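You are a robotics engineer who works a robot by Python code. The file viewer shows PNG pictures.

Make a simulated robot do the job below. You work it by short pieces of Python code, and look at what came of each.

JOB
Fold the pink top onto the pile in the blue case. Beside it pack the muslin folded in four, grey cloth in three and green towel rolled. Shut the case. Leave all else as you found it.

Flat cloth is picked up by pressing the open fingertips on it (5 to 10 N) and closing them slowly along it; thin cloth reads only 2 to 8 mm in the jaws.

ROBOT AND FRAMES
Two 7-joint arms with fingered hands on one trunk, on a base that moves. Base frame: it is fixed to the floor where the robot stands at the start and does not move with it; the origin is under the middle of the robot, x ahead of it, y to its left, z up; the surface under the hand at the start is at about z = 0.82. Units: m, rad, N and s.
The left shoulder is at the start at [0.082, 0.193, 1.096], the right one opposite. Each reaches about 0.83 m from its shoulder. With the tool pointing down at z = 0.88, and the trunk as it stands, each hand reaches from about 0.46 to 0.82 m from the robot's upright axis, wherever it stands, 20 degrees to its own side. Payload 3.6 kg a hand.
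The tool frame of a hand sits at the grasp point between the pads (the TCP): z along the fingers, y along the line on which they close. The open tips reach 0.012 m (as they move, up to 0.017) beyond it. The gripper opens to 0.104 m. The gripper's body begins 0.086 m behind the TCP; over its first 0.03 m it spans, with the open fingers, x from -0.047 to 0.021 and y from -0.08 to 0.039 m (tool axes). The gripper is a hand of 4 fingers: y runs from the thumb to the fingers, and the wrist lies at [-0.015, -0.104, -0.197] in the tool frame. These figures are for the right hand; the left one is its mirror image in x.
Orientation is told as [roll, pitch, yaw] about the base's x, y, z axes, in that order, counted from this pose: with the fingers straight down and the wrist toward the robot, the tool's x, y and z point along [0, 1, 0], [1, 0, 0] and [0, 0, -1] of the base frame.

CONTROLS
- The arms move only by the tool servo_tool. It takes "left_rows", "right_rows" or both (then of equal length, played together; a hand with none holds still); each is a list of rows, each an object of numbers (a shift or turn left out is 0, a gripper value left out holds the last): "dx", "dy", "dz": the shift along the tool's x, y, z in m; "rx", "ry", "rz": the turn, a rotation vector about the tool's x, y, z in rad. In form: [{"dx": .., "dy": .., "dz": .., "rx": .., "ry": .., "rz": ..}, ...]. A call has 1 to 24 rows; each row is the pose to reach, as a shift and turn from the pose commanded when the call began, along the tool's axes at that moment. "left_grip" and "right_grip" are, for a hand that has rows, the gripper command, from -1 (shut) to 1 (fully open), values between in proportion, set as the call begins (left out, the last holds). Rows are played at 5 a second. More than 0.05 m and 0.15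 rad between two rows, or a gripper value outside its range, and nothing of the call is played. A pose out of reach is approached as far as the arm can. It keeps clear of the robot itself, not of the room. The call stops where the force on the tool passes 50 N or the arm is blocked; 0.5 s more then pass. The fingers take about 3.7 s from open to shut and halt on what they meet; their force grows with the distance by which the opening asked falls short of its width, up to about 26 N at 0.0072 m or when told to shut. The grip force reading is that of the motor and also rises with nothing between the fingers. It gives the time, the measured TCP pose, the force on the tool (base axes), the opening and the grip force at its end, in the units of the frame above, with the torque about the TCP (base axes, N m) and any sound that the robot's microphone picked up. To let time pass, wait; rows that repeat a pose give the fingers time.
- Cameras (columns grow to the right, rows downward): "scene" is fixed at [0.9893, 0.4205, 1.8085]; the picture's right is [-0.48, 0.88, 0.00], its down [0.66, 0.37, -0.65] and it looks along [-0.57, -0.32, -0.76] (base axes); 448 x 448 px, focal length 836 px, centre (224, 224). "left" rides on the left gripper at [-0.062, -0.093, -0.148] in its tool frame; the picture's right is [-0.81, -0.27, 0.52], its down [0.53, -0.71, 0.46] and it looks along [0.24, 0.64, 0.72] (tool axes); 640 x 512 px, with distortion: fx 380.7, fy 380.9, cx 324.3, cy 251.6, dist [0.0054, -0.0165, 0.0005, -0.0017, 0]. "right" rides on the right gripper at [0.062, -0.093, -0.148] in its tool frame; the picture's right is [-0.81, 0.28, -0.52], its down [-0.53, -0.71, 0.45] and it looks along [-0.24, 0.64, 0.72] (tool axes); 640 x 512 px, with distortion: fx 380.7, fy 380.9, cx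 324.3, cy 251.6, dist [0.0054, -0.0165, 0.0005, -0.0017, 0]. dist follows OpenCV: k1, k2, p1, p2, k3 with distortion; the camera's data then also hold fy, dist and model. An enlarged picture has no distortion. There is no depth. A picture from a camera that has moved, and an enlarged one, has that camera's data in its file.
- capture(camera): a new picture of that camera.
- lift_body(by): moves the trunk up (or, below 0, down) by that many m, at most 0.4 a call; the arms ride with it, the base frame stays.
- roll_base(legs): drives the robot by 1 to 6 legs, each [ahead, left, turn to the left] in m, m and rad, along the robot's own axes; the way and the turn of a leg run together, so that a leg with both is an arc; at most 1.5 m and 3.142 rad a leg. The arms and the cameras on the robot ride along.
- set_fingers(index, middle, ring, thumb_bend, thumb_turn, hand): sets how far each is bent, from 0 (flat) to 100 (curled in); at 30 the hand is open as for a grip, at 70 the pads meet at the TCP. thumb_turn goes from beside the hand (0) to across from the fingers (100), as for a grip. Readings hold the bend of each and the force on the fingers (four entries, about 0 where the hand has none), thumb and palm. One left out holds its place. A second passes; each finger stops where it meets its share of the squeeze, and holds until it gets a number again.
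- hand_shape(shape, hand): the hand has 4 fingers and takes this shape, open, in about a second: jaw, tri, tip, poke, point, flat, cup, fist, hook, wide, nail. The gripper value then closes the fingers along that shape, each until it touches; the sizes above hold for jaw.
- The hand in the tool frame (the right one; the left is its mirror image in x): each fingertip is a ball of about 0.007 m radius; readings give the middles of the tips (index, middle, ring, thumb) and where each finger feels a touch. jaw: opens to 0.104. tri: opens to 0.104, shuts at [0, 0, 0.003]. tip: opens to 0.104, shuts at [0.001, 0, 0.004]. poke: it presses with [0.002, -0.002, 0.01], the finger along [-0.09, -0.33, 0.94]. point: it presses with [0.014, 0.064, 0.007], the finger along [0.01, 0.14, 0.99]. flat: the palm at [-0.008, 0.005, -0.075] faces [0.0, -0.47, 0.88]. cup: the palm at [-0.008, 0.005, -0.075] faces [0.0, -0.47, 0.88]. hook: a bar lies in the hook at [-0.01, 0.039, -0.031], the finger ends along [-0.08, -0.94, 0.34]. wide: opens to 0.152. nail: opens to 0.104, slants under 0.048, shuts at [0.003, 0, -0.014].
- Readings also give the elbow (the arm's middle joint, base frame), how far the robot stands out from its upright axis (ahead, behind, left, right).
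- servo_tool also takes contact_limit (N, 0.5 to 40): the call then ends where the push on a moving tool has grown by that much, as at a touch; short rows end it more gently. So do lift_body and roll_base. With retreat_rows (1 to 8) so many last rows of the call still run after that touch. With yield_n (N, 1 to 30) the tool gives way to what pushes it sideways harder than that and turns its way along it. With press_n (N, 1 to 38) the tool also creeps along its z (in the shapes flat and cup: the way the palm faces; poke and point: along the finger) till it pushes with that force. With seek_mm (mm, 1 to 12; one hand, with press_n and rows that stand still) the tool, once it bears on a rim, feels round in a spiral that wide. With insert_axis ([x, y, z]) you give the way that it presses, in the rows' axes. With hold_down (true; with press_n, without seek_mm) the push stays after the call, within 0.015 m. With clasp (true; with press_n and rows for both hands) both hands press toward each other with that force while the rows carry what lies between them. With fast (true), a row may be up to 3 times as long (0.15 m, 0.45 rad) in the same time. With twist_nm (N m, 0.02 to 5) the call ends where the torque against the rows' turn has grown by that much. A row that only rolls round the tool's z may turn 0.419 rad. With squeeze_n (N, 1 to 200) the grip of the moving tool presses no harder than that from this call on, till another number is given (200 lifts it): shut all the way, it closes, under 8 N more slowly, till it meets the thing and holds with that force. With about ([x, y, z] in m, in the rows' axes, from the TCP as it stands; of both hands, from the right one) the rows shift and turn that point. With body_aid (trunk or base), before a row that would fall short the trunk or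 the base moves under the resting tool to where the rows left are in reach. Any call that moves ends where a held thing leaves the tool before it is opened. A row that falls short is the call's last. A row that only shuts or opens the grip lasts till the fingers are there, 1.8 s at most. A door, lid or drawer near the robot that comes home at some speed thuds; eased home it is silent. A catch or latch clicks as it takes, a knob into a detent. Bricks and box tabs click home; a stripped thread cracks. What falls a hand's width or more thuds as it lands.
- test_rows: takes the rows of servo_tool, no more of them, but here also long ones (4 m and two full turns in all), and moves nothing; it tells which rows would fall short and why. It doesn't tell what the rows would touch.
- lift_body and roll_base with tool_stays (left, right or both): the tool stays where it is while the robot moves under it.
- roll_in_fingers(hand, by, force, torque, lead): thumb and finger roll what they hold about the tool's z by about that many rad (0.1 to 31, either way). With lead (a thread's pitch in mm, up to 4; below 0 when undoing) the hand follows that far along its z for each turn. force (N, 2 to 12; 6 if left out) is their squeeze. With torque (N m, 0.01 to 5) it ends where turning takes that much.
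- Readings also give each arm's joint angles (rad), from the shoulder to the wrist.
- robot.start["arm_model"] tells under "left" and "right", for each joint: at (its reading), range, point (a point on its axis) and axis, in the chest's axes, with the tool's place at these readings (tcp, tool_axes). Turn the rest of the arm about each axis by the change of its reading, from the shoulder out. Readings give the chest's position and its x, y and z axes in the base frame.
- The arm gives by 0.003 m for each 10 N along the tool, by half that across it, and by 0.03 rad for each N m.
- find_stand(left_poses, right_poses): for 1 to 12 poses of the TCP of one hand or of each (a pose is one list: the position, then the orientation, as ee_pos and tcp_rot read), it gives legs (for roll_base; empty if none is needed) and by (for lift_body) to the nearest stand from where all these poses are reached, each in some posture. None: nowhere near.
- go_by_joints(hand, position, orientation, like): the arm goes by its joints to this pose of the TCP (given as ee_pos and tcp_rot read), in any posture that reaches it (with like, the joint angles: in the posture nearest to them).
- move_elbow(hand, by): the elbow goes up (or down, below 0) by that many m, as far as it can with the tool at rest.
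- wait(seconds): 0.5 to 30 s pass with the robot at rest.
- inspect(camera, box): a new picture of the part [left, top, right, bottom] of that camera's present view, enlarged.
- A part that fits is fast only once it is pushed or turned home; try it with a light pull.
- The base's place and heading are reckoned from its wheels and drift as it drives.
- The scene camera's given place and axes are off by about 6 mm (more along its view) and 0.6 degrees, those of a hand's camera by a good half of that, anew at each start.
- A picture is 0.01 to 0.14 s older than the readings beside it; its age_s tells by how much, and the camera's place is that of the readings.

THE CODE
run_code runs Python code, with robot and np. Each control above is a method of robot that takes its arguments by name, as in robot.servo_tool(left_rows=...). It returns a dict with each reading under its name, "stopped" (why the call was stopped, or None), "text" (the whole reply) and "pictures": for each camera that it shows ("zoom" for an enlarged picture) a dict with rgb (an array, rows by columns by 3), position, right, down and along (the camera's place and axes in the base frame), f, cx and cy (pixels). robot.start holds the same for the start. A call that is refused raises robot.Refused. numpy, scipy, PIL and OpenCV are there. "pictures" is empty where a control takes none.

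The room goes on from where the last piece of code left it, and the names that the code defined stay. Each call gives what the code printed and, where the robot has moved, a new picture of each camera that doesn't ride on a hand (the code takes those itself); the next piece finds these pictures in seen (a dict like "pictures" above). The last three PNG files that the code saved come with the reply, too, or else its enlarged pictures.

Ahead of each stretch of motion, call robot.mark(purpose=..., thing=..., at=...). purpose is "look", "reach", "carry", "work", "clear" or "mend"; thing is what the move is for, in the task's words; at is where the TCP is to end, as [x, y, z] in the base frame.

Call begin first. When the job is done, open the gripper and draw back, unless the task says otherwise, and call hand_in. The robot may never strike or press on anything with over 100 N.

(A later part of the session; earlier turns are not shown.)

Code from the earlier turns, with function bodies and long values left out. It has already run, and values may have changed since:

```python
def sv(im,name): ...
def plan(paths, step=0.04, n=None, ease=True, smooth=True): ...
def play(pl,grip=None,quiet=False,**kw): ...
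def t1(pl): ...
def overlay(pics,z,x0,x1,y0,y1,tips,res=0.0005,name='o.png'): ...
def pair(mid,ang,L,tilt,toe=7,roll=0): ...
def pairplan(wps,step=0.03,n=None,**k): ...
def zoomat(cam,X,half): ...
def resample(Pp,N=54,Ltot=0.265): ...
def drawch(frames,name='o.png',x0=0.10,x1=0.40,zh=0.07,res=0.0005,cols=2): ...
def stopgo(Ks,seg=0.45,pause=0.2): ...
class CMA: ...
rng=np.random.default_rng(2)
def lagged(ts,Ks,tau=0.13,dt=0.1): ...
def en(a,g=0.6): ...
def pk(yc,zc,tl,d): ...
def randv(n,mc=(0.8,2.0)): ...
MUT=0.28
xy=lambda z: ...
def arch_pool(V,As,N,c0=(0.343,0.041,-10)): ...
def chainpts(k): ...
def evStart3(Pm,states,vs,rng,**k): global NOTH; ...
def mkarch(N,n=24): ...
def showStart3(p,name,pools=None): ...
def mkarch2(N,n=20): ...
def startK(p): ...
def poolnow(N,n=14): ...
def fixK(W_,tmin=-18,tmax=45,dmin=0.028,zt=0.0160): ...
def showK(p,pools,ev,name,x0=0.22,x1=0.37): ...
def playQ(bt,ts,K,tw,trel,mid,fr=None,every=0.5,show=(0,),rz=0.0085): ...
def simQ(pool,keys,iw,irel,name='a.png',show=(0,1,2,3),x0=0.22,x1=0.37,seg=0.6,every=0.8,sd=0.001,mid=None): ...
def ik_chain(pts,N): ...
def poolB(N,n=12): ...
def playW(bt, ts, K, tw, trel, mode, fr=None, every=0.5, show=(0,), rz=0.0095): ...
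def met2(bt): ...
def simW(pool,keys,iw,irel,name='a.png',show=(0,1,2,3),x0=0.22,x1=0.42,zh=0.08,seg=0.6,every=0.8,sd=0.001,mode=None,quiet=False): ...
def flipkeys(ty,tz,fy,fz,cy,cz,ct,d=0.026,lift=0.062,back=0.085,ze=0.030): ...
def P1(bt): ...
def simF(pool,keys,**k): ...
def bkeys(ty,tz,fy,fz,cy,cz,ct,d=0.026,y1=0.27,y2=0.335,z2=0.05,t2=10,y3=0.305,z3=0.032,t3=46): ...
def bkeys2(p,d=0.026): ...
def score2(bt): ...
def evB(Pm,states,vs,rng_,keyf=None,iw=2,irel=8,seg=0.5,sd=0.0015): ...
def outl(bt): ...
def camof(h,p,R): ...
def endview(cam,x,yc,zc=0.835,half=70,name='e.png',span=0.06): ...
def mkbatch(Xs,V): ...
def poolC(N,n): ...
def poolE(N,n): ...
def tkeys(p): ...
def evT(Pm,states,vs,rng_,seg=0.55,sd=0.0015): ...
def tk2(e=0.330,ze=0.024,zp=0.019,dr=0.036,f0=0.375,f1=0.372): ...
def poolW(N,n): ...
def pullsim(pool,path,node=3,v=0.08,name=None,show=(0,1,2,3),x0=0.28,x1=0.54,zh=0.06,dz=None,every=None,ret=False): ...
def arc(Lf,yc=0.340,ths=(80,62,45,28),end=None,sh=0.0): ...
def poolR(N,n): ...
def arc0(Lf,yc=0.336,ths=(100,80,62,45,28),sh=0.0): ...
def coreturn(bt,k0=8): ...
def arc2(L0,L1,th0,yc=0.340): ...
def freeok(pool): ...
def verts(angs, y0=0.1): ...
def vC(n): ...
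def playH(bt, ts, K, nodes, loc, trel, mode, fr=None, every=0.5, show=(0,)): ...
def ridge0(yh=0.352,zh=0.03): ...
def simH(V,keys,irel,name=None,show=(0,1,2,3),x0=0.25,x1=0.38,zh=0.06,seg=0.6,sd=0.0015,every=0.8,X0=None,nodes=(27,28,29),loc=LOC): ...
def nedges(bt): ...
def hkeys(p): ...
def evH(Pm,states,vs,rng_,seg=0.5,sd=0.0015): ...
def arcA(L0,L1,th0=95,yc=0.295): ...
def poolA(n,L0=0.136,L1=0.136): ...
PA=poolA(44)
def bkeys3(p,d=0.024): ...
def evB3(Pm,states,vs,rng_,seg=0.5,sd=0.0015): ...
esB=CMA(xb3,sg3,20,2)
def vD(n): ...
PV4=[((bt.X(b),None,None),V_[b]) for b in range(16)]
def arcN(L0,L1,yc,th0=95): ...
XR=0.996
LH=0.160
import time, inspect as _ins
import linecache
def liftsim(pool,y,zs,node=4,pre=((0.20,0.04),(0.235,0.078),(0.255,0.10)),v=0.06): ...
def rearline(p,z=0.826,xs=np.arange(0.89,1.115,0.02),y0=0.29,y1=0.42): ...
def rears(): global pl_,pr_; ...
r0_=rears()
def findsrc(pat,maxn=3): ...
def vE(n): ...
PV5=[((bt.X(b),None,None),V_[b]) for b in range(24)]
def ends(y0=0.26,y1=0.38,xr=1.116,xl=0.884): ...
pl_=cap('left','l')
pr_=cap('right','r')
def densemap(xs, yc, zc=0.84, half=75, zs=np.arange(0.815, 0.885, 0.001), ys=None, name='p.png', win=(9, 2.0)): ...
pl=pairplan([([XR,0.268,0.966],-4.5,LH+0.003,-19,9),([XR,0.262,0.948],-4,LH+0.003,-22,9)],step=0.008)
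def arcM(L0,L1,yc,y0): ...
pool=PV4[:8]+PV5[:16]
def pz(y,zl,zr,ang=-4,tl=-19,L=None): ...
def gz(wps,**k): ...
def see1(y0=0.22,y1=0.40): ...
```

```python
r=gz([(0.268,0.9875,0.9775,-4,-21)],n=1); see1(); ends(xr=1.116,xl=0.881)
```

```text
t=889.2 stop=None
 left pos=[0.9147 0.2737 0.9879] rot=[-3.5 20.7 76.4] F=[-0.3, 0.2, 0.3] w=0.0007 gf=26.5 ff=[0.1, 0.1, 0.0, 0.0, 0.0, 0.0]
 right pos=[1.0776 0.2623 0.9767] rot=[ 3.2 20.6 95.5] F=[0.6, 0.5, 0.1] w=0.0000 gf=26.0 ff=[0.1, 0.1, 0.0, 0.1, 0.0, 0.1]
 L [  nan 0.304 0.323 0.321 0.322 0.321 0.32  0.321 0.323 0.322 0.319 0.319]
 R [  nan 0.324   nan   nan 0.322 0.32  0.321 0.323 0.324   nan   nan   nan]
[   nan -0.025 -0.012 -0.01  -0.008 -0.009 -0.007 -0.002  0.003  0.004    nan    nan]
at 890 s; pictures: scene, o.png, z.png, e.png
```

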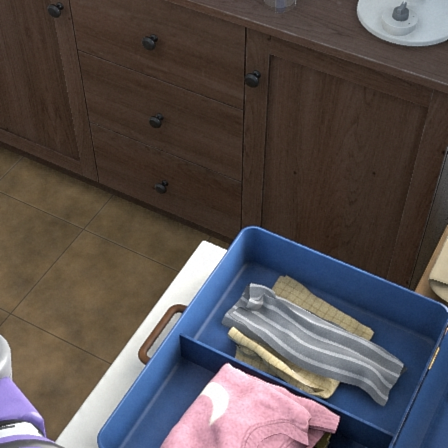

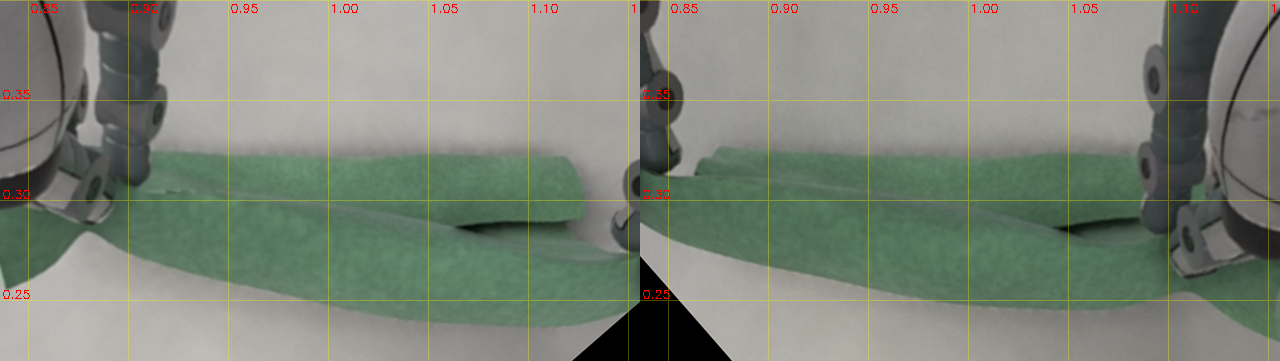

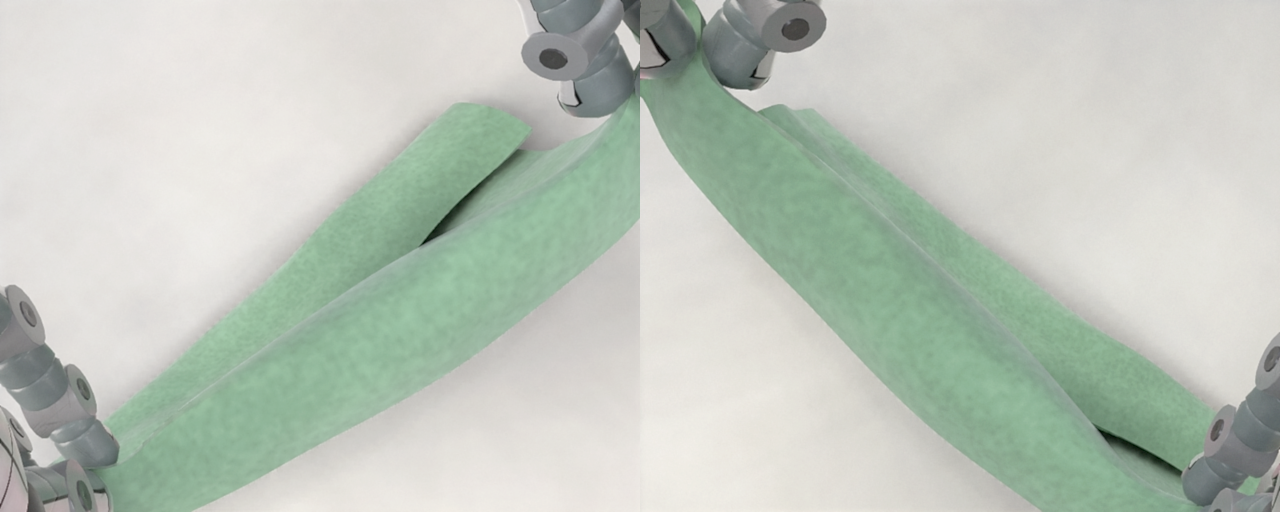

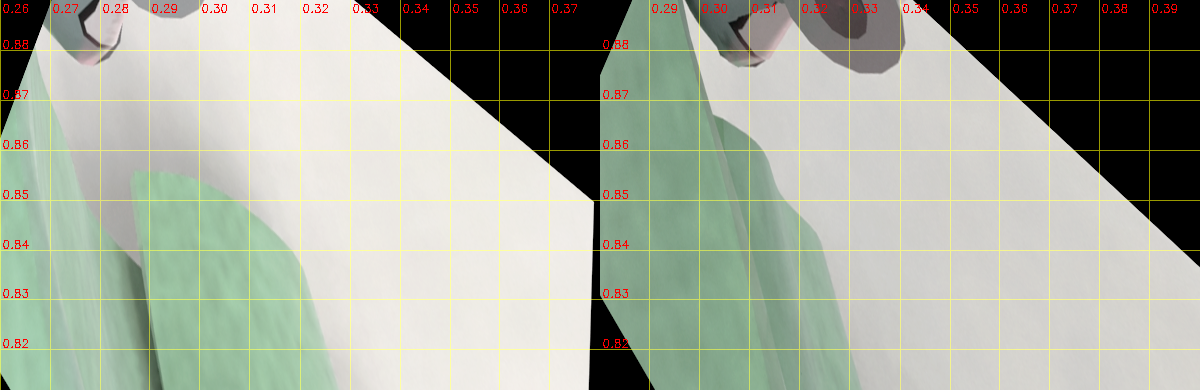

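```python
r=gz([(0.268,0.9890,0.9810,-4,-21)],n=1); see1(); ends(xr=1.117,xl=0.882)
```

```text
t=890.1 stop=None
 left pos=[0.9146 0.2737 0.9889] rot=[-3.4 20.7 76.4] F=[-0.4, 0.0, 0.2] w=0.0007 gf=25.7 ff=[0.1, 0.2, 0.0, 0.0, 0.1, 0.1]
 right pos=[1.0766 0.2617 0.9813] rot=[ 3.2 20.6 95.5] F=[0.5, 0.4, 0.0] w=0.0000 gf=26.4 ff=[0.0, 0.0, 0.0, 0.0, 0.0, 0.0]
 L [  nan   nan 0.326 0.324 0.322 0.321 0.322 0.323 0.323 0.321 0.322 0.322]
 R [  nan   nan 0.326 0.323 0.322 0.322 0.323 0.325   nan   nan   nan   nan]
[   nan    nan -0.009 -0.008 -0.008 -0.008 -0.005  0.     0.003  0.003    nan    nan]
at 890 s; pictures: scene, o.png, z.png, e.png
```

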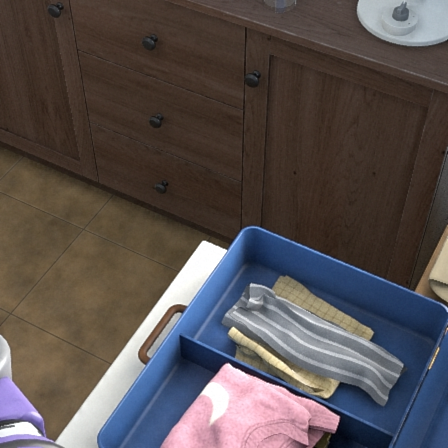

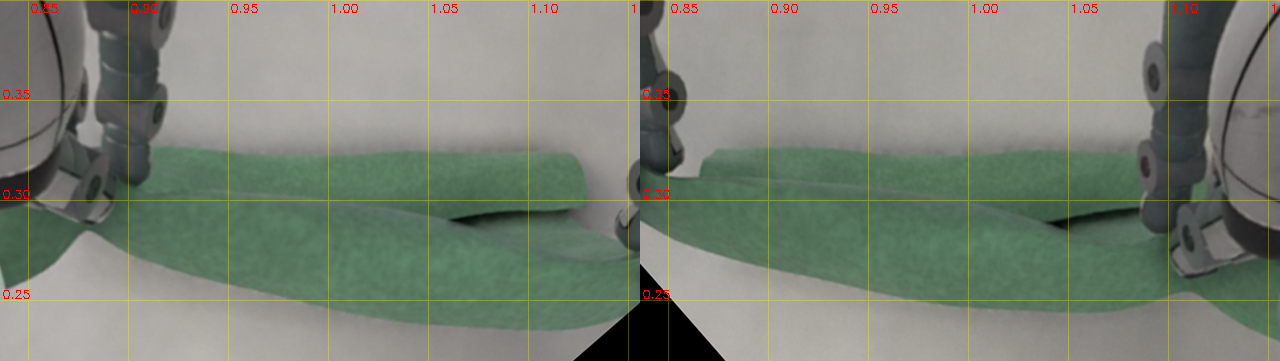

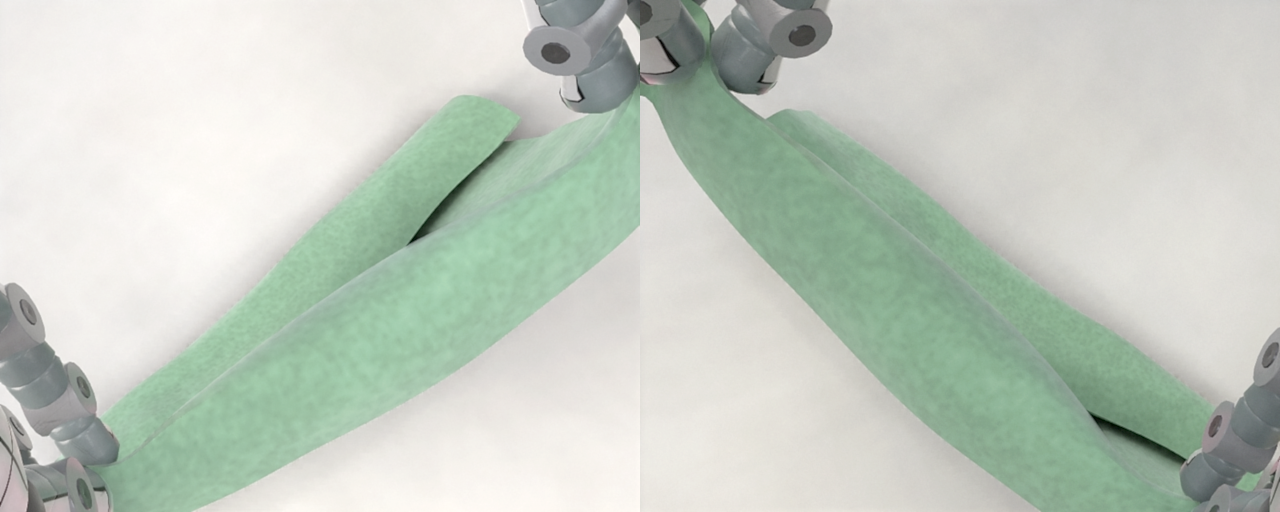

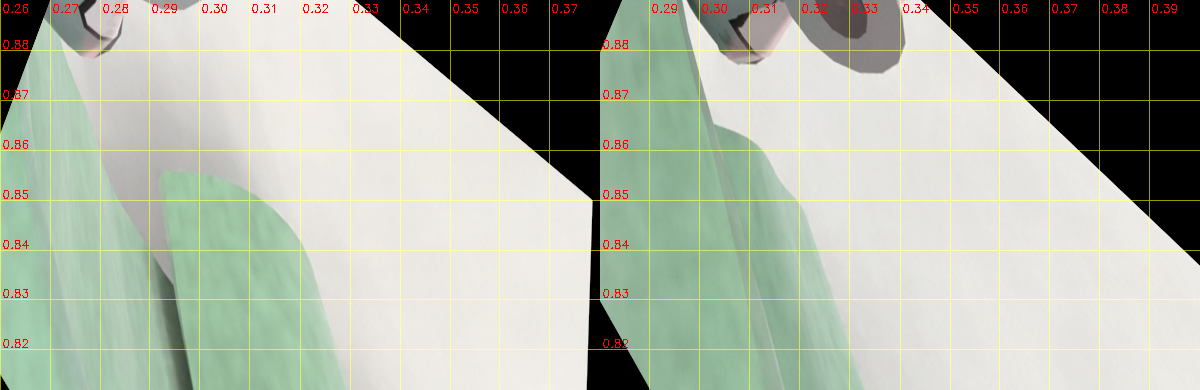

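```python
o=densemap([0.925,0.95,0.975,1.0,1.025,1.05],0.308,zc=0.85)
za=zoomat('left',[0.97,0.305,0.85],60); zb=zoomat('right',[0.93,0.305,0.85],60); sv(np.hstack([en(za['rgb'],0.7),en(zb['rgb'],0.7)]),'z.png')
```

```text
at 890 s; pictures: p.png, z.png
```

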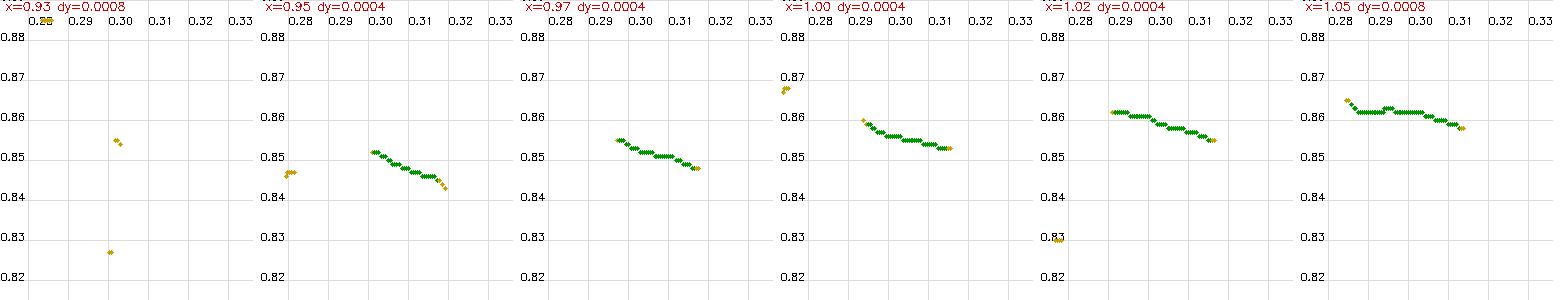

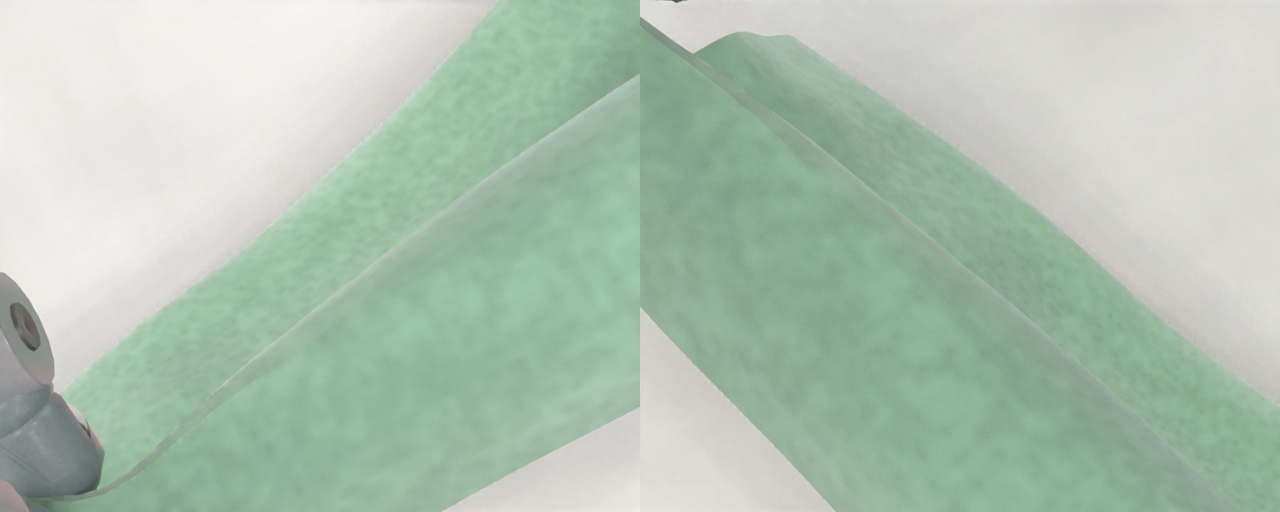

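```python
r=gz([(0.269,0.9922,0.9815,-4,-21)],n=1); see1(); ends(xr=1.115,xl=0.880)
```

```text
t=891.0 stop=None
 left pos=[0.9144 0.2747 0.9921] rot=[-3.5 20.7 76.5] F=[-0.1, 0.2, -0.3] w=0.0007 gf=25.7 ff=[0.1, 0.0, 0.0, 0.2, 0.0, 0.0]
 right pos=[1.0778 0.2637 0.982 ] rot=[ 3.7 20.8 95.7] F=[0.3, 0.6, 0.4] w=0.0000 gf=25.7 ff=[0.0, 0.1, 0.0, 0.1, 0.1, 0.0]
 L [  nan   nan 0.369 0.37  0.372 0.373 0.372 0.37  0.366 0.361 0.358 0.358]
 R [0.371 0.369 0.368 0.369 0.371 0.372 0.371 0.368 0.364 0.36    nan   nan]
[0.031 0.03  0.033 0.038 0.042 0.043 0.044 0.045 0.044 0.042   nan   nan]
at 892 s; pictures: scene, o.png, z.png, e.png
```

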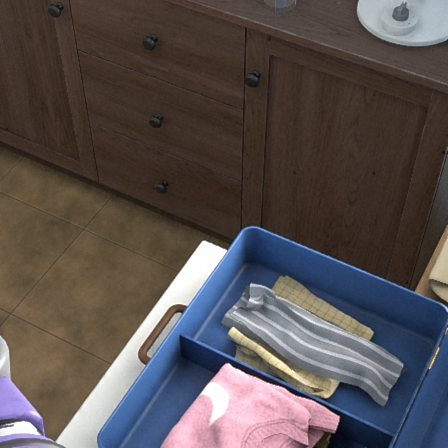

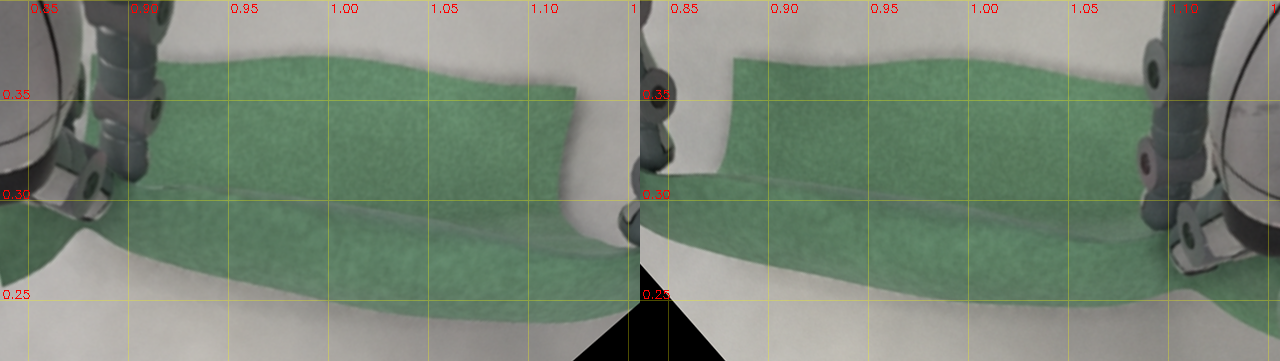

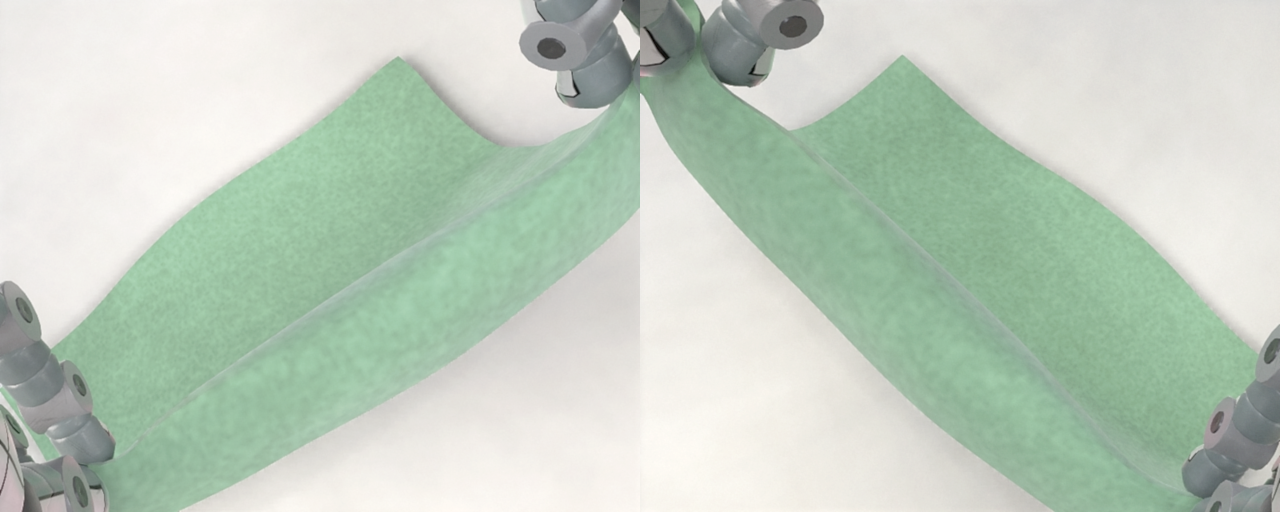

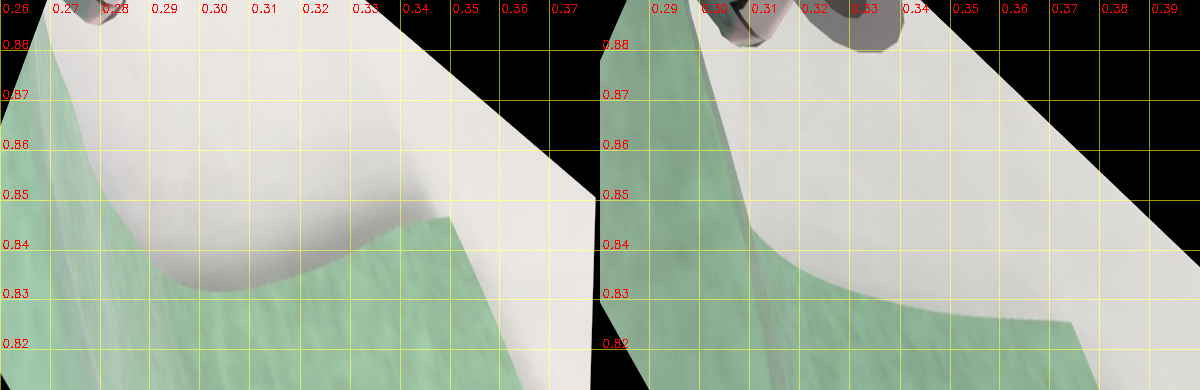

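```python
ks=sorted([k for k in linecache.cache if k.startswith('code')],key=lambda s:int(s[4:]) if s[4:].isdigit() else -1)
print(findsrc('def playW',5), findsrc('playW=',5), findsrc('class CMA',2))
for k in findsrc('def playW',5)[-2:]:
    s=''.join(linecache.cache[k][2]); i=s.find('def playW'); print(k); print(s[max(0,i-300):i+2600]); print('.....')
print(MUT,len(PA),np.round(esB.mean(),4))
bt,Ks=simW(PA[:12],bkeys3(esB.mean()),2,8,'a.png',show=(0,1,2,3),x0=0.17,x1=0.45,zh=0.075,seg=0.5,every=0.6,mode=[0,1]*6)
```

```text
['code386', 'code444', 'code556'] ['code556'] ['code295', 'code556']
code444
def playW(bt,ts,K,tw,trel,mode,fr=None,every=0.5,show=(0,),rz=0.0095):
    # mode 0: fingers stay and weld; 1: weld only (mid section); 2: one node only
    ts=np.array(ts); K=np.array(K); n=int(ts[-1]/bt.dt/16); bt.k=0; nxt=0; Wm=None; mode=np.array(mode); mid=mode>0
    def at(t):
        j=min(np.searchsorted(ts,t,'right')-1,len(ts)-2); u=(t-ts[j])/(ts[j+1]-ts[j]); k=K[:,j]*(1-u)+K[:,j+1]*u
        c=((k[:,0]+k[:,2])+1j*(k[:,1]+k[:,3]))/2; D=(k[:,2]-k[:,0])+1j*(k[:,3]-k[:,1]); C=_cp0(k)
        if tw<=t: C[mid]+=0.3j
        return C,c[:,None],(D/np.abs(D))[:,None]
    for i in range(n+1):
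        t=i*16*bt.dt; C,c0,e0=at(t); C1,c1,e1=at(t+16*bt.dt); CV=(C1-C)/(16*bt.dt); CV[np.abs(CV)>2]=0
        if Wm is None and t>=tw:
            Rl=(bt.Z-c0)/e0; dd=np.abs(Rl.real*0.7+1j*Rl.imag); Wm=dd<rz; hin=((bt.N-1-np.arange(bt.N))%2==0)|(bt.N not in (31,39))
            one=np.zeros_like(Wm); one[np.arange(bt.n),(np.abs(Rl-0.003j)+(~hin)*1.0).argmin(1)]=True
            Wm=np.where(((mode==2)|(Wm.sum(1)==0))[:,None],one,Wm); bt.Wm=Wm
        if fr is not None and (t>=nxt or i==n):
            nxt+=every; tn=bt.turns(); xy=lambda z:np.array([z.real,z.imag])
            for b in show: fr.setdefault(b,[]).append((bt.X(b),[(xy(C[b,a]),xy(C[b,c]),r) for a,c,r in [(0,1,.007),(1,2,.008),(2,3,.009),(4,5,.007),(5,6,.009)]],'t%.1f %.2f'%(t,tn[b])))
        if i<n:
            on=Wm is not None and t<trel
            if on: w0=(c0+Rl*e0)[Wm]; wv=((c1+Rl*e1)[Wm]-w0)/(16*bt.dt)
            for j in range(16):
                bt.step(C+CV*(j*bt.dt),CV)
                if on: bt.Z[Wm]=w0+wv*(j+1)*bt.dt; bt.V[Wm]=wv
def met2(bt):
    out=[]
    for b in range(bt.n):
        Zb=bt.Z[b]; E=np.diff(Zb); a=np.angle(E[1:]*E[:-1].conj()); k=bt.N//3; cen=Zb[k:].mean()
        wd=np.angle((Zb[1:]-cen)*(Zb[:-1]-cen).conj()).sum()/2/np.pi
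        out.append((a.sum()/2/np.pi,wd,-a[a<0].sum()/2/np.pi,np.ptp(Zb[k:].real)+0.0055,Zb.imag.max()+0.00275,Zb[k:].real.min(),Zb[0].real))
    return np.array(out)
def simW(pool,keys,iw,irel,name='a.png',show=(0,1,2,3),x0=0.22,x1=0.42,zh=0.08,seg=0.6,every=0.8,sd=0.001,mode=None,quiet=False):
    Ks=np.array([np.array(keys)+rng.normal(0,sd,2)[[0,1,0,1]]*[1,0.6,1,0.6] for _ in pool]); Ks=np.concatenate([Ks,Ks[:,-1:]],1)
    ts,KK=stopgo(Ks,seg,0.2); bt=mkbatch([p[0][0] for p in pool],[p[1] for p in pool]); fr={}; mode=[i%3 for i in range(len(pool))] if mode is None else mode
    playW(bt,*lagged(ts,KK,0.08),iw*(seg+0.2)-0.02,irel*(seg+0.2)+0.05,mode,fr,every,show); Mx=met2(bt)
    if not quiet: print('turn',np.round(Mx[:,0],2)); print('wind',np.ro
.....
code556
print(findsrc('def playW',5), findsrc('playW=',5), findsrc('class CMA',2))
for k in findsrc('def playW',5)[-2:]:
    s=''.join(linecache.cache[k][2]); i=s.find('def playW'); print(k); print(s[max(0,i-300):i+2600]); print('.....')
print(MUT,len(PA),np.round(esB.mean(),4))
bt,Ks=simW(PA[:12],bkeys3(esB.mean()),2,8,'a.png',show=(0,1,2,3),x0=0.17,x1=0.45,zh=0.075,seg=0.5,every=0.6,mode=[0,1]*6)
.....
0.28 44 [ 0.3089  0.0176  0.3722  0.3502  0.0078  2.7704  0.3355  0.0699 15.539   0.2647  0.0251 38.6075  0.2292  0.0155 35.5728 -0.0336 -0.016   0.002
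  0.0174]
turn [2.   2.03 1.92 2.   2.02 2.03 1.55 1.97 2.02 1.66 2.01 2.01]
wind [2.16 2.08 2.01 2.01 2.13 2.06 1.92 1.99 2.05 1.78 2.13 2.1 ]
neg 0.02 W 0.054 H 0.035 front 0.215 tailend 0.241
at 892 s; pictures: a.png
```

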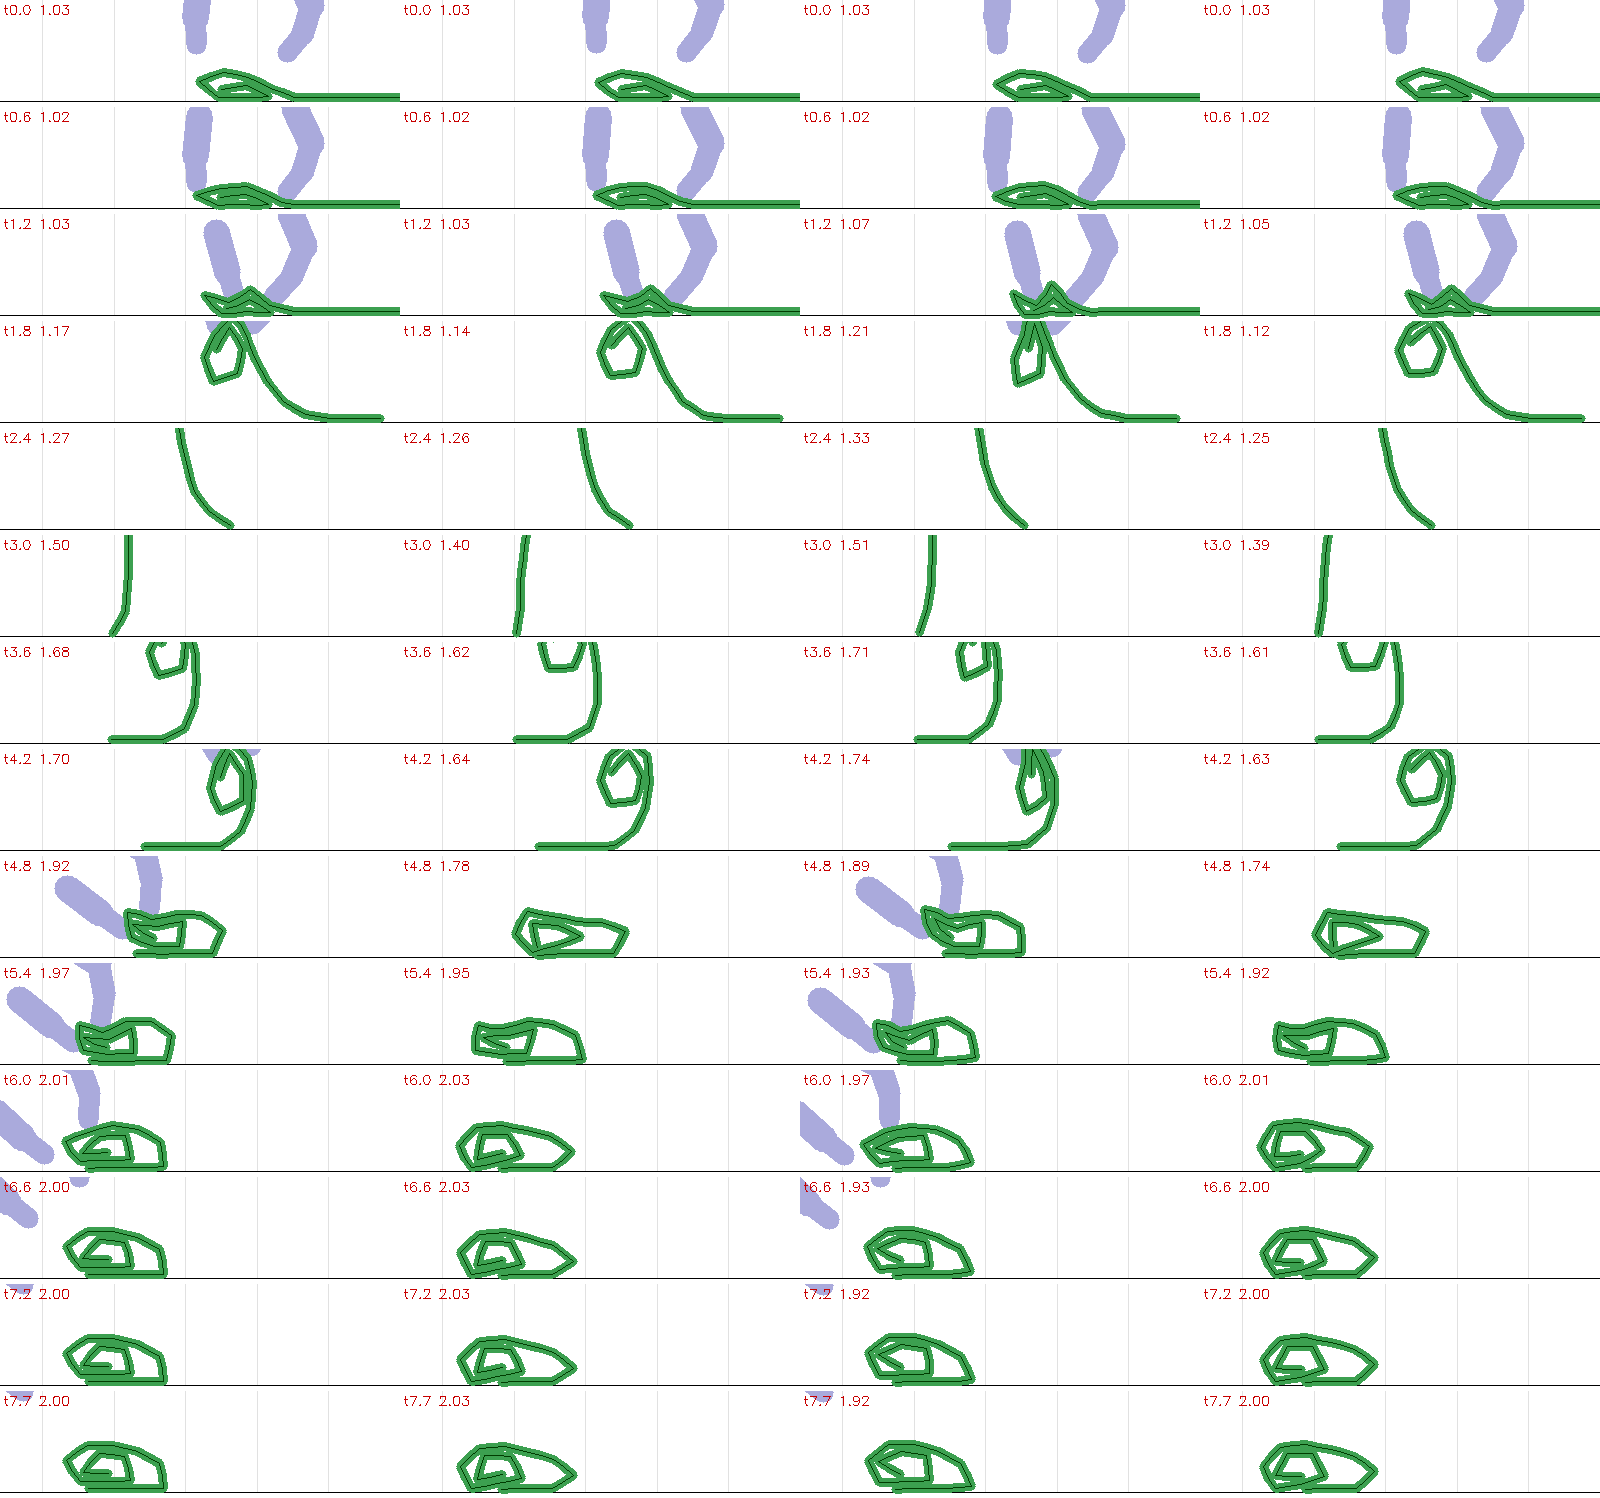

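```python
cs=np.arange(0.016,0.0245,0.001); fr=[]
for aa in (0.1,0.35,0.6):
    V_=[dict(c=c,muc=0.9,muf=1,mut=1,aa=aa) for c in cs]
    for nm,ang in (('V3s',[5,165,183,182]),('V3r',[10,100,190,190]),('V4',[10,155,185,182,180])):
        X_=resample(verts(ang,0.10),31,0.26499); bt=mkbatch([X_]*len(cs),V_); bt.run(2.0); tn=bt.turns()
        print(aa,nm,'depth',np.round((bt.Z.real.max(1)-bt.Z[:,-1].real)*1000).astype(int),'H',np.round(bt.Z.imag.max(1)*1000+2.75).astype(int),'hemz',np.round(bt.Z[:,-1].imag*1000).astype(int))
s=''.join(linecache.cache['code295'][2]); i=s.find('class CMA'); print(s[i:i+1500])
```

```text
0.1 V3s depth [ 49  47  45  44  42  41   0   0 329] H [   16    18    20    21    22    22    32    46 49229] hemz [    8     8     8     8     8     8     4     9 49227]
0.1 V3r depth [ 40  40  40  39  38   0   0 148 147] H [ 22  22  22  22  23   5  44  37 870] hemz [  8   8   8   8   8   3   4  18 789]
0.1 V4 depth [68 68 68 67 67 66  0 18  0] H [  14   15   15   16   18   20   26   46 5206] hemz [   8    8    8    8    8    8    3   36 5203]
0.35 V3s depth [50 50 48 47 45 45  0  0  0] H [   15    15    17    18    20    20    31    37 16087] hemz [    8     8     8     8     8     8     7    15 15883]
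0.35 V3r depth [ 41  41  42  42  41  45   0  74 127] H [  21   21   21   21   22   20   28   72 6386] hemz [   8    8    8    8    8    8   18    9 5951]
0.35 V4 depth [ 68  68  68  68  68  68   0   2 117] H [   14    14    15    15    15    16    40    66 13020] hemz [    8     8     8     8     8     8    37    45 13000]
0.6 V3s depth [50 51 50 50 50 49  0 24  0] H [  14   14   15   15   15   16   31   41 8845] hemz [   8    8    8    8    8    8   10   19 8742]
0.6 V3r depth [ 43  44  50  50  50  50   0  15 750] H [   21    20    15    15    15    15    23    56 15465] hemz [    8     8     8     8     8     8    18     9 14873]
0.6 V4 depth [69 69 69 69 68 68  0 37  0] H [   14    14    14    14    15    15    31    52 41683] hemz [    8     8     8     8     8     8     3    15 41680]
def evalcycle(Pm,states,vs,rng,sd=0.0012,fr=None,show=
at 892 s; pictures: none, as the robot has not moved
```

```python
def vF(n):
    V=randv(n,(0.5,1.4))
    for v in V: v['aa']=rng.uniform(0,0.45); v['c']=rng.uniform(0.0155,0.0195)
    return V
D0=0.022
def prepA(n,row=3):
    V_=vF(n); yh=0.15; X_=np.c_[np.linspace(yh+0.265,yh,31),np.full(31,0.00275)]; yc=yh+row*0.265/15
    X_[30-2*row,1]+=0.004; X_[30-2*row-1,1]+=0.002; X_[30-2*row+1,1]+=0.002
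    keys=[(yc-0.0235,0.03,yc+0.0235,0.03),(yc-0.0235,0.0112,yc+0.0235,0.0112),pk(yc,0.0112,0,D0),pk(yc-0.02,0.10,3,D0),pk(0.14,0.19,5,D0),pk(0.13,0.235,5,D0),pk(0.115,0.22,5,D0),pk(0.155,0.18,5,D0),pk(0.23,0.115,5,D0),pk(0.275,0.078,5,D0)]
    Ks=np.array([keys+[keys[-1]]]*n); ts,KK=stopgo(Ks,0.6,0.05); bt=mkbatch([X_]*n,V_); fr={}; mode=[i%3 for i in range(n)]
    playW(bt,*lagged(ts,KK,0.08),2*0.65+0.1,99,mode,fr,0.65,(0,1,2,3))
    return bt,V_,fr,mode
t0=time.time(); bt,V_,fr,mode=prepA(48); print(time.time()-t0,np.round(bt.turns(),2)[:12],bt.Wm.sum(1)[:12])
drawch([fr[b][i] for i in (2,3,8,9,10) for b in (0,1,2,3)],'a.png',x0=0.08,x1=0.34,zh=0.11,cols=4,res=0.0007)
```

```text
2.6690921783447266 [0.22 0.19 0.23 0.19 0.23 0.18 0.22 0.18 0.23 0.21 0.16 0.18] [1 1 1 1 1 1 1 1 1 1 1 1]
at 892 s; pictures: a.png
```

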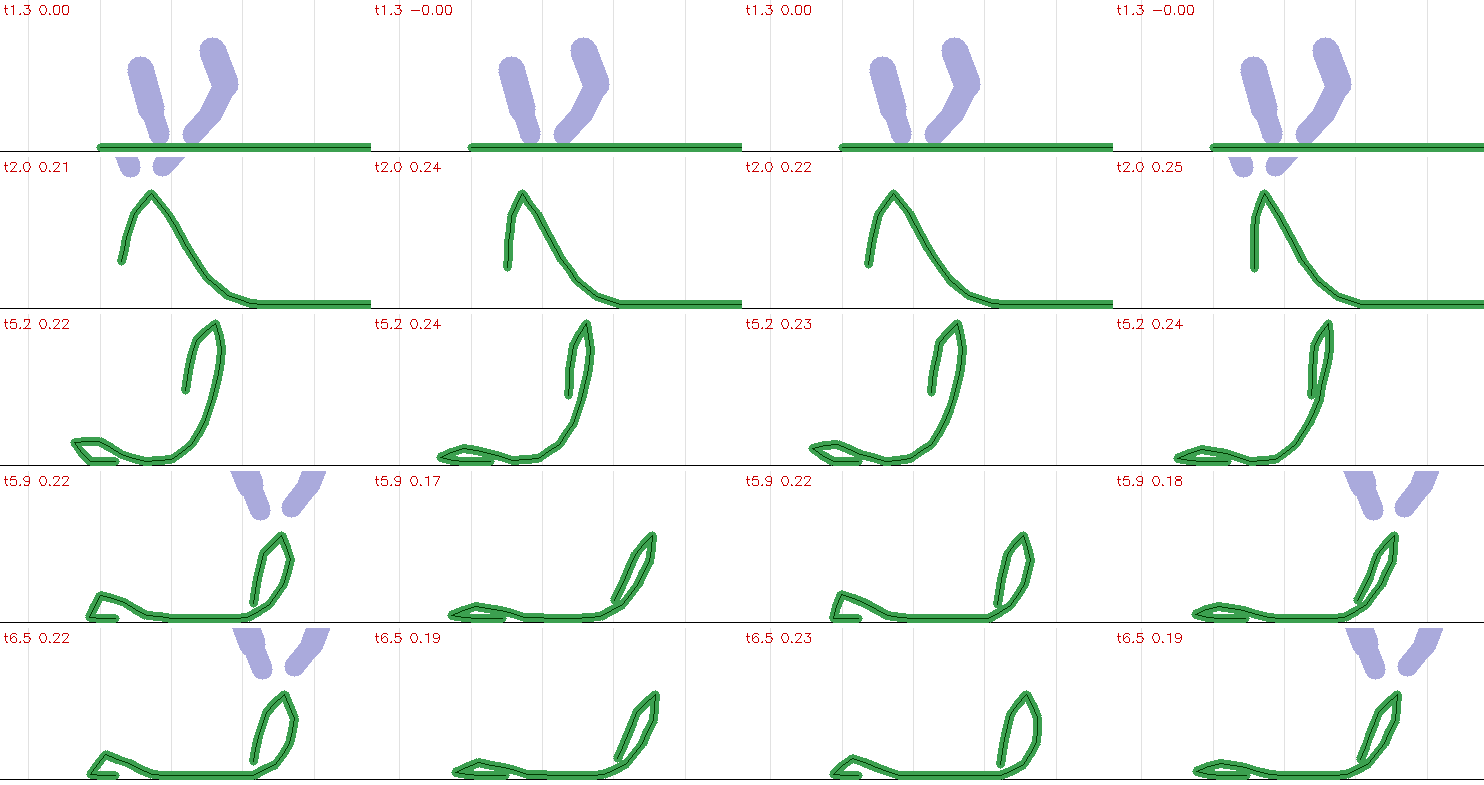

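```python
src=''.join(linecache.cache['code444'][2]); i0=src.index('def playW'); i1=src.index('def met2')
sx=src[i0:i1].replace('def playW(bt,ts,K,tw,trel,mode,','def playX(bt,ts,K,tw,trel,mode,Wm0,').replace("Wm=np.where(((mode==2)|(Wm.sum(1)==0))[:,None],one,Wm); bt.Wm=Wm","Wm=Wm0; bt.Wm=Wm")
exec(sx)
DS=0.265/30
def heldstate(yc,zc,row,mode,ycorner=None):
    k=30-2*row; top=yc+1j*(zc+(0.012 if mode<2 else 0.004)); Zs=np.zeros(31,complex); Zs[k]=top
    for sgn,rng_ in ((-1,range(k+1,31)),(1,range(k-1,-1,-1))):
        p=top
        for m,j in enumerate(rng_):
            if m<2: d=np.exp(1j*np.radians(-90+sgn*9.5))
            elif sgn==1 and p.imag<0.00275+DS*1.7 and p.imag>0.0029:
                dz=min((p.imag-0.00275),DS*0.75); d=(-np.sqrt(DS**2-dz**2)-1j*dz)/DS
            elif sgn==1 and p.imag<=0.0029: d=-1
            else: d=np.exp(1j*np.radians(-90+(-6 if sgn==-1 else 0)))
            p=p+DS*d; Zs[j]=p
    Wm=np.zeros(31,bool); Wm[k]=True
    if mode<2: Wm[k-2:k+3]=True
    return np.c_[Zs.real,Zs.imag],Wm
def poolH(n,row=3,yc=0.27,zc=0.085):
    V_=vF(n); mode=[i%3 for i in range(n)]; st=[heldstate(yc,zc,row,m) for m in mode]; bt=mkbatch([s[0] for s in st],V_); Wm=np.array([s[1] for s in st])
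    Ks=np.array([[pk(yc,zc,0,0.024),pk(yc+0.02,zc-0.005,0,0.024),pk(yc+0.02,zc-0.005,0,0.024)]]*n); ts,KK=stopgo(Ks,0.6,0.1); playX(bt,*lagged(ts,KK,0.08),0,99,mode,Wm)
    return [((bt.X(b),Wm[b],mode[b]),V_[b]) for b in range(n)]
PH=poolH(48); K0H=pk(0.29,0.08,0,0.024)
def runA(pool,keysets,irel,seg=0.55,sd=0.0015,name=None,show=(0,1,2,3),every=0.65,x0=0.12,x1=0.36,zh=0.085,rng_=None):
    rng_=rng_ or rng; nz=[rng_.normal(0,sd,2)[[0,1,0,1]]*[2,0.6,2,0.6] for _ in pool]; Ks=[]
    for keys in keysets:
        for z in nz: Ks.append(np.vstack([K0H,np.array(keys)+z,np.array(keys[-1:]*2)+z]))
    m=len(keysets); bt=mkbatch([p[0][0] for p in pool]*m,[p[1] for p in pool]*m); ts,KK=stopgo(np.array(Ks),seg,0.1); fr={} if name else None
    playX(bt,*lagged(ts,KK,0.08),0,irel*(seg+0.1)+0.05,[p[0][2] for p in pool]*m,np.array([p[0][1] for p in pool]*m),fr,every,show)
    if name: drawch([fr[b][i] for i in range(len(fr[show[0]])) for b in show],name,x0=x0,x1=x1,zh=zh,cols=len(show),res=0.0007)
    return bt
d=0.024
keys=[pk(0.305,0.055,10,d),pk(0.295,0.045,25,d),pk(0.265,0.036,38,d),pk(0.238,0.024,42,d),(0.205,0.0135,0.245,0.043),pk(0.22,0.08,36,0.05)]
bt=runA(PH[:18],[keys],4,name='a.png',show=(0,1,2,3)); print(np.round(bt.turns(),2),P1(bt).astype(int))
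```

```text
[1. 1. 1. 1. 1. 1. 1. 1. 1. 1. 1. 1. 1. 1. 1. 1. 1. 1.] [137 144 132 141 145 134 142 141 134 140 140 131 141 144 128 137 144 132]
at 892 s; pictures: a.png
```

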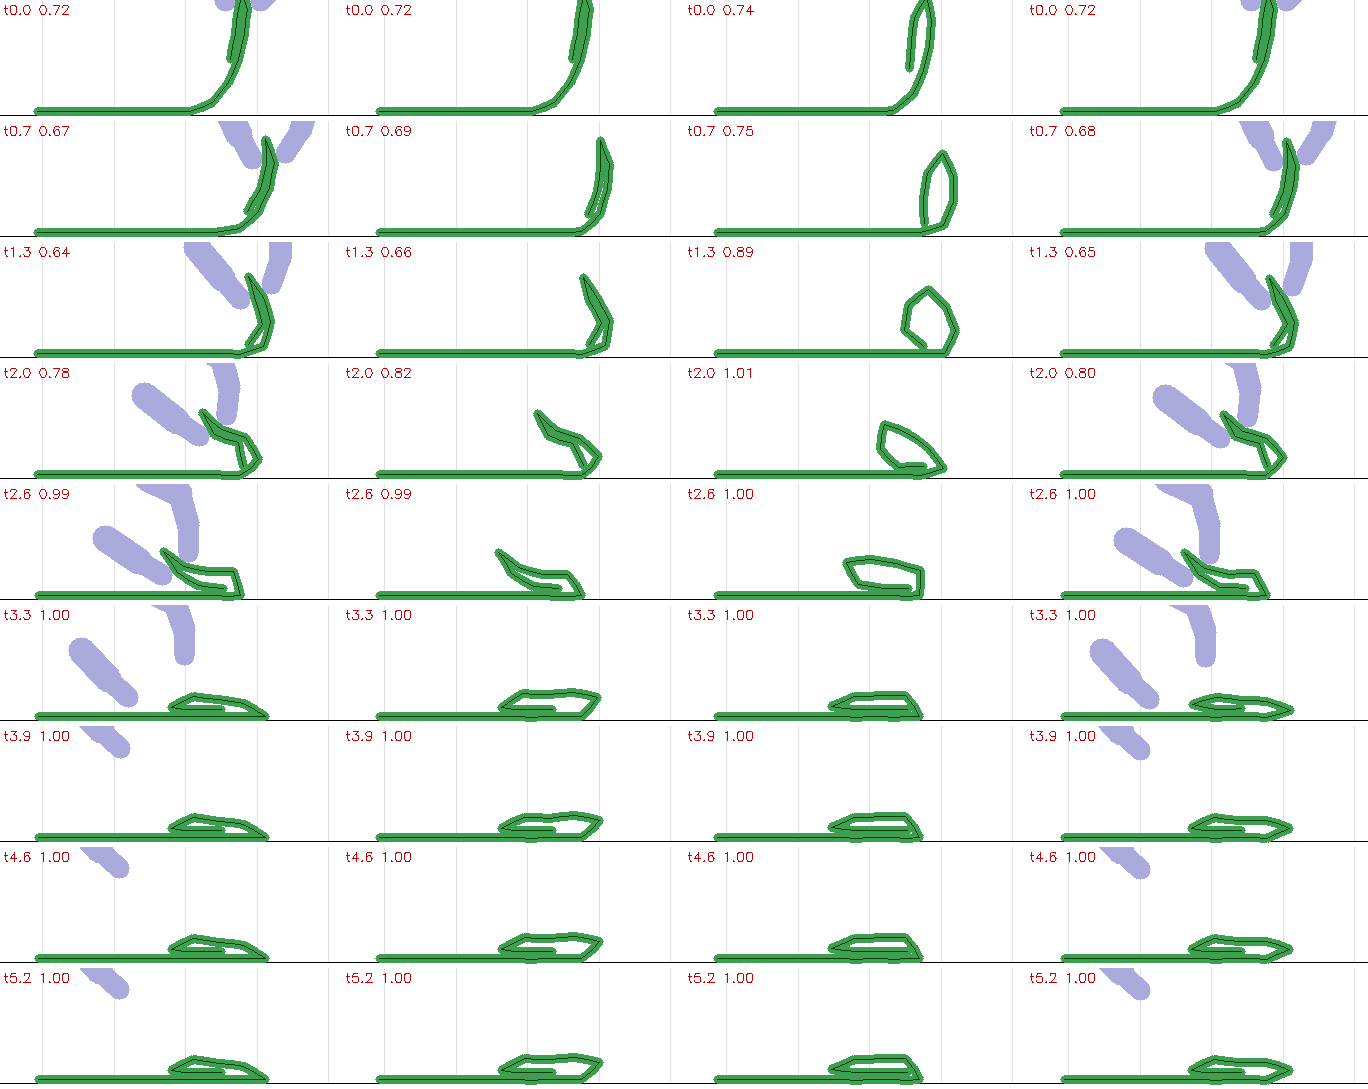

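```python
def akeys(p,d=0.024):
    ks=[]; 
    for j in range(4):
        y,z,t=p[3*j:3*j+3]; t=np.clip(t,-12,46); z=max(z,0.0125+d/2*abs(np.sin(np.radians(t)))); ks.append(pk(y,z,t,d))
    y4=(ks[-1][0]+ks[-1][2])/2; z4=(ks[-1][1]+ks[-1][3])/2; t4=np.clip(p[11],-12,46)
    K5=np.array([y4+p[12],z4+p[13],y4+p[14],z4+p[15]]); D=(K5[2]-K5[0])+1j*(K5[3]-K5[1]); d5=np.clip(abs(D),0.040,0.062); t5=np.clip(np.degrees(np.angle(D)),t4-20,46)
    c5=((K5[0]+K5[2])/2,max((K5[1]+K5[3])/2,0.014+d5/2*abs(np.sin(np.radians(t5)))))
    return ks+[pk(*c5,t5,d5),pk(c5[0]-0.012,0.085,t5,d5)]
def scoreA(bt):
    tn=bt.turns(); E=np.diff(bt.Z,axis=1); a=np.angle(E[:,1:]*E[:,:-1].conj()); neg=-np.where(a<0,a,0).sum(1)/2/np.pi; p1=P1(bt)
    return np.where(tn>0.85,1.0+np.clip((140-p1)/40,-0.6,1.0)-2*np.clip(neg-0.08,0,0.3),-0.5),tn,p1
def optA(es,pool,secs,k=9,log=None):
    t0=time.time()
    while time.time()-t0<secs:
        Pm=es.ask(); ids=np.concatenate([rng.choice(np.arange(m,len(pool),3),k//3,replace=False) for m in range(3)])
        with np.errstate(all='ignore'): bt=runA([pool[i] for i in ids],[akeys(p) for p in Pm],4,seg=0.45); sc,tn,p1=scoreA(bt)
        f=np.nan_to_num(sc,nan=-1).reshape(len(Pm),-1).mean(1); es.tell(f); log.append((round(float(np.median(f)),2),round(float(f.max()),2)))
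    print(es.g,round(es.sig,2),log[-5:])
x0A=[0.310,0.052,5, 0.300,0.040,20, 0.275,0.030,35, 0.255,0.022,40, -0.033,-0.010,0.005,0.018]; sgA=[0.008,0.006,8]*4+[0.006,0.004,0.008,0.006]
esA3=CMA(x0A,sgA,20,1); logA3=[]; optA(esA3,PH,100,log=logA3); print(np.round(esA3.mean(),4))
```

```text
21 0.57 [(1.29, 1.58), (1.45, 1.57), (1.48, 1.56), (1.29, 1.53), (1.32, 1.52)]
[  0.3245   0.0491 -10.652    0.2914   0.0452  37.1679   0.2741   0.0312  39.0828   0.2722   0.0318  52.396   -0.0331  -0.0176   0.009    0.0178]
at 892 s; pictures: none, as the robot has not moved
```

```python
optA(esA3,PH,80,log=logA3); print(np.round(esA3.mean(),4))
bt=runA(PH,[akeys(esA3.mean())],4,seg=0.45,name='a.png',show=(0,1,2,5),every=0.55,x0=0.16,x1=0.37); sc,tn,p1=scoreA(bt); print(sc.mean(),(tn>0.85).mean()); print(p1.astype(int).reshape(-1,3).T)
```

```text
38 0.37 [(1.19, 1.59), (1.52, 1.6), (1.35, 1.6), (1.43, 1.57), (1.54, 1.58)]
[  0.3213   0.0504 -19.3178   0.2948   0.0491  31.6668   0.2762   0.0315  43.2558   0.2757   0.0319  54.01    -0.0359  -0.0191   0.009    0.0179]
1.4786458333333332 0.9583333333333334
[[116 117 116 116 111 115 113 121 116 111 103 114 114 116 114 119]
 [119 129 121 124 126 118 159 126 121 124 121 120 123 117 121 131]
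 [115 115 115 114 114 114 115 114 114 115 115 115 113 115 114 114]]
at 892 s; pictures: a.png
```

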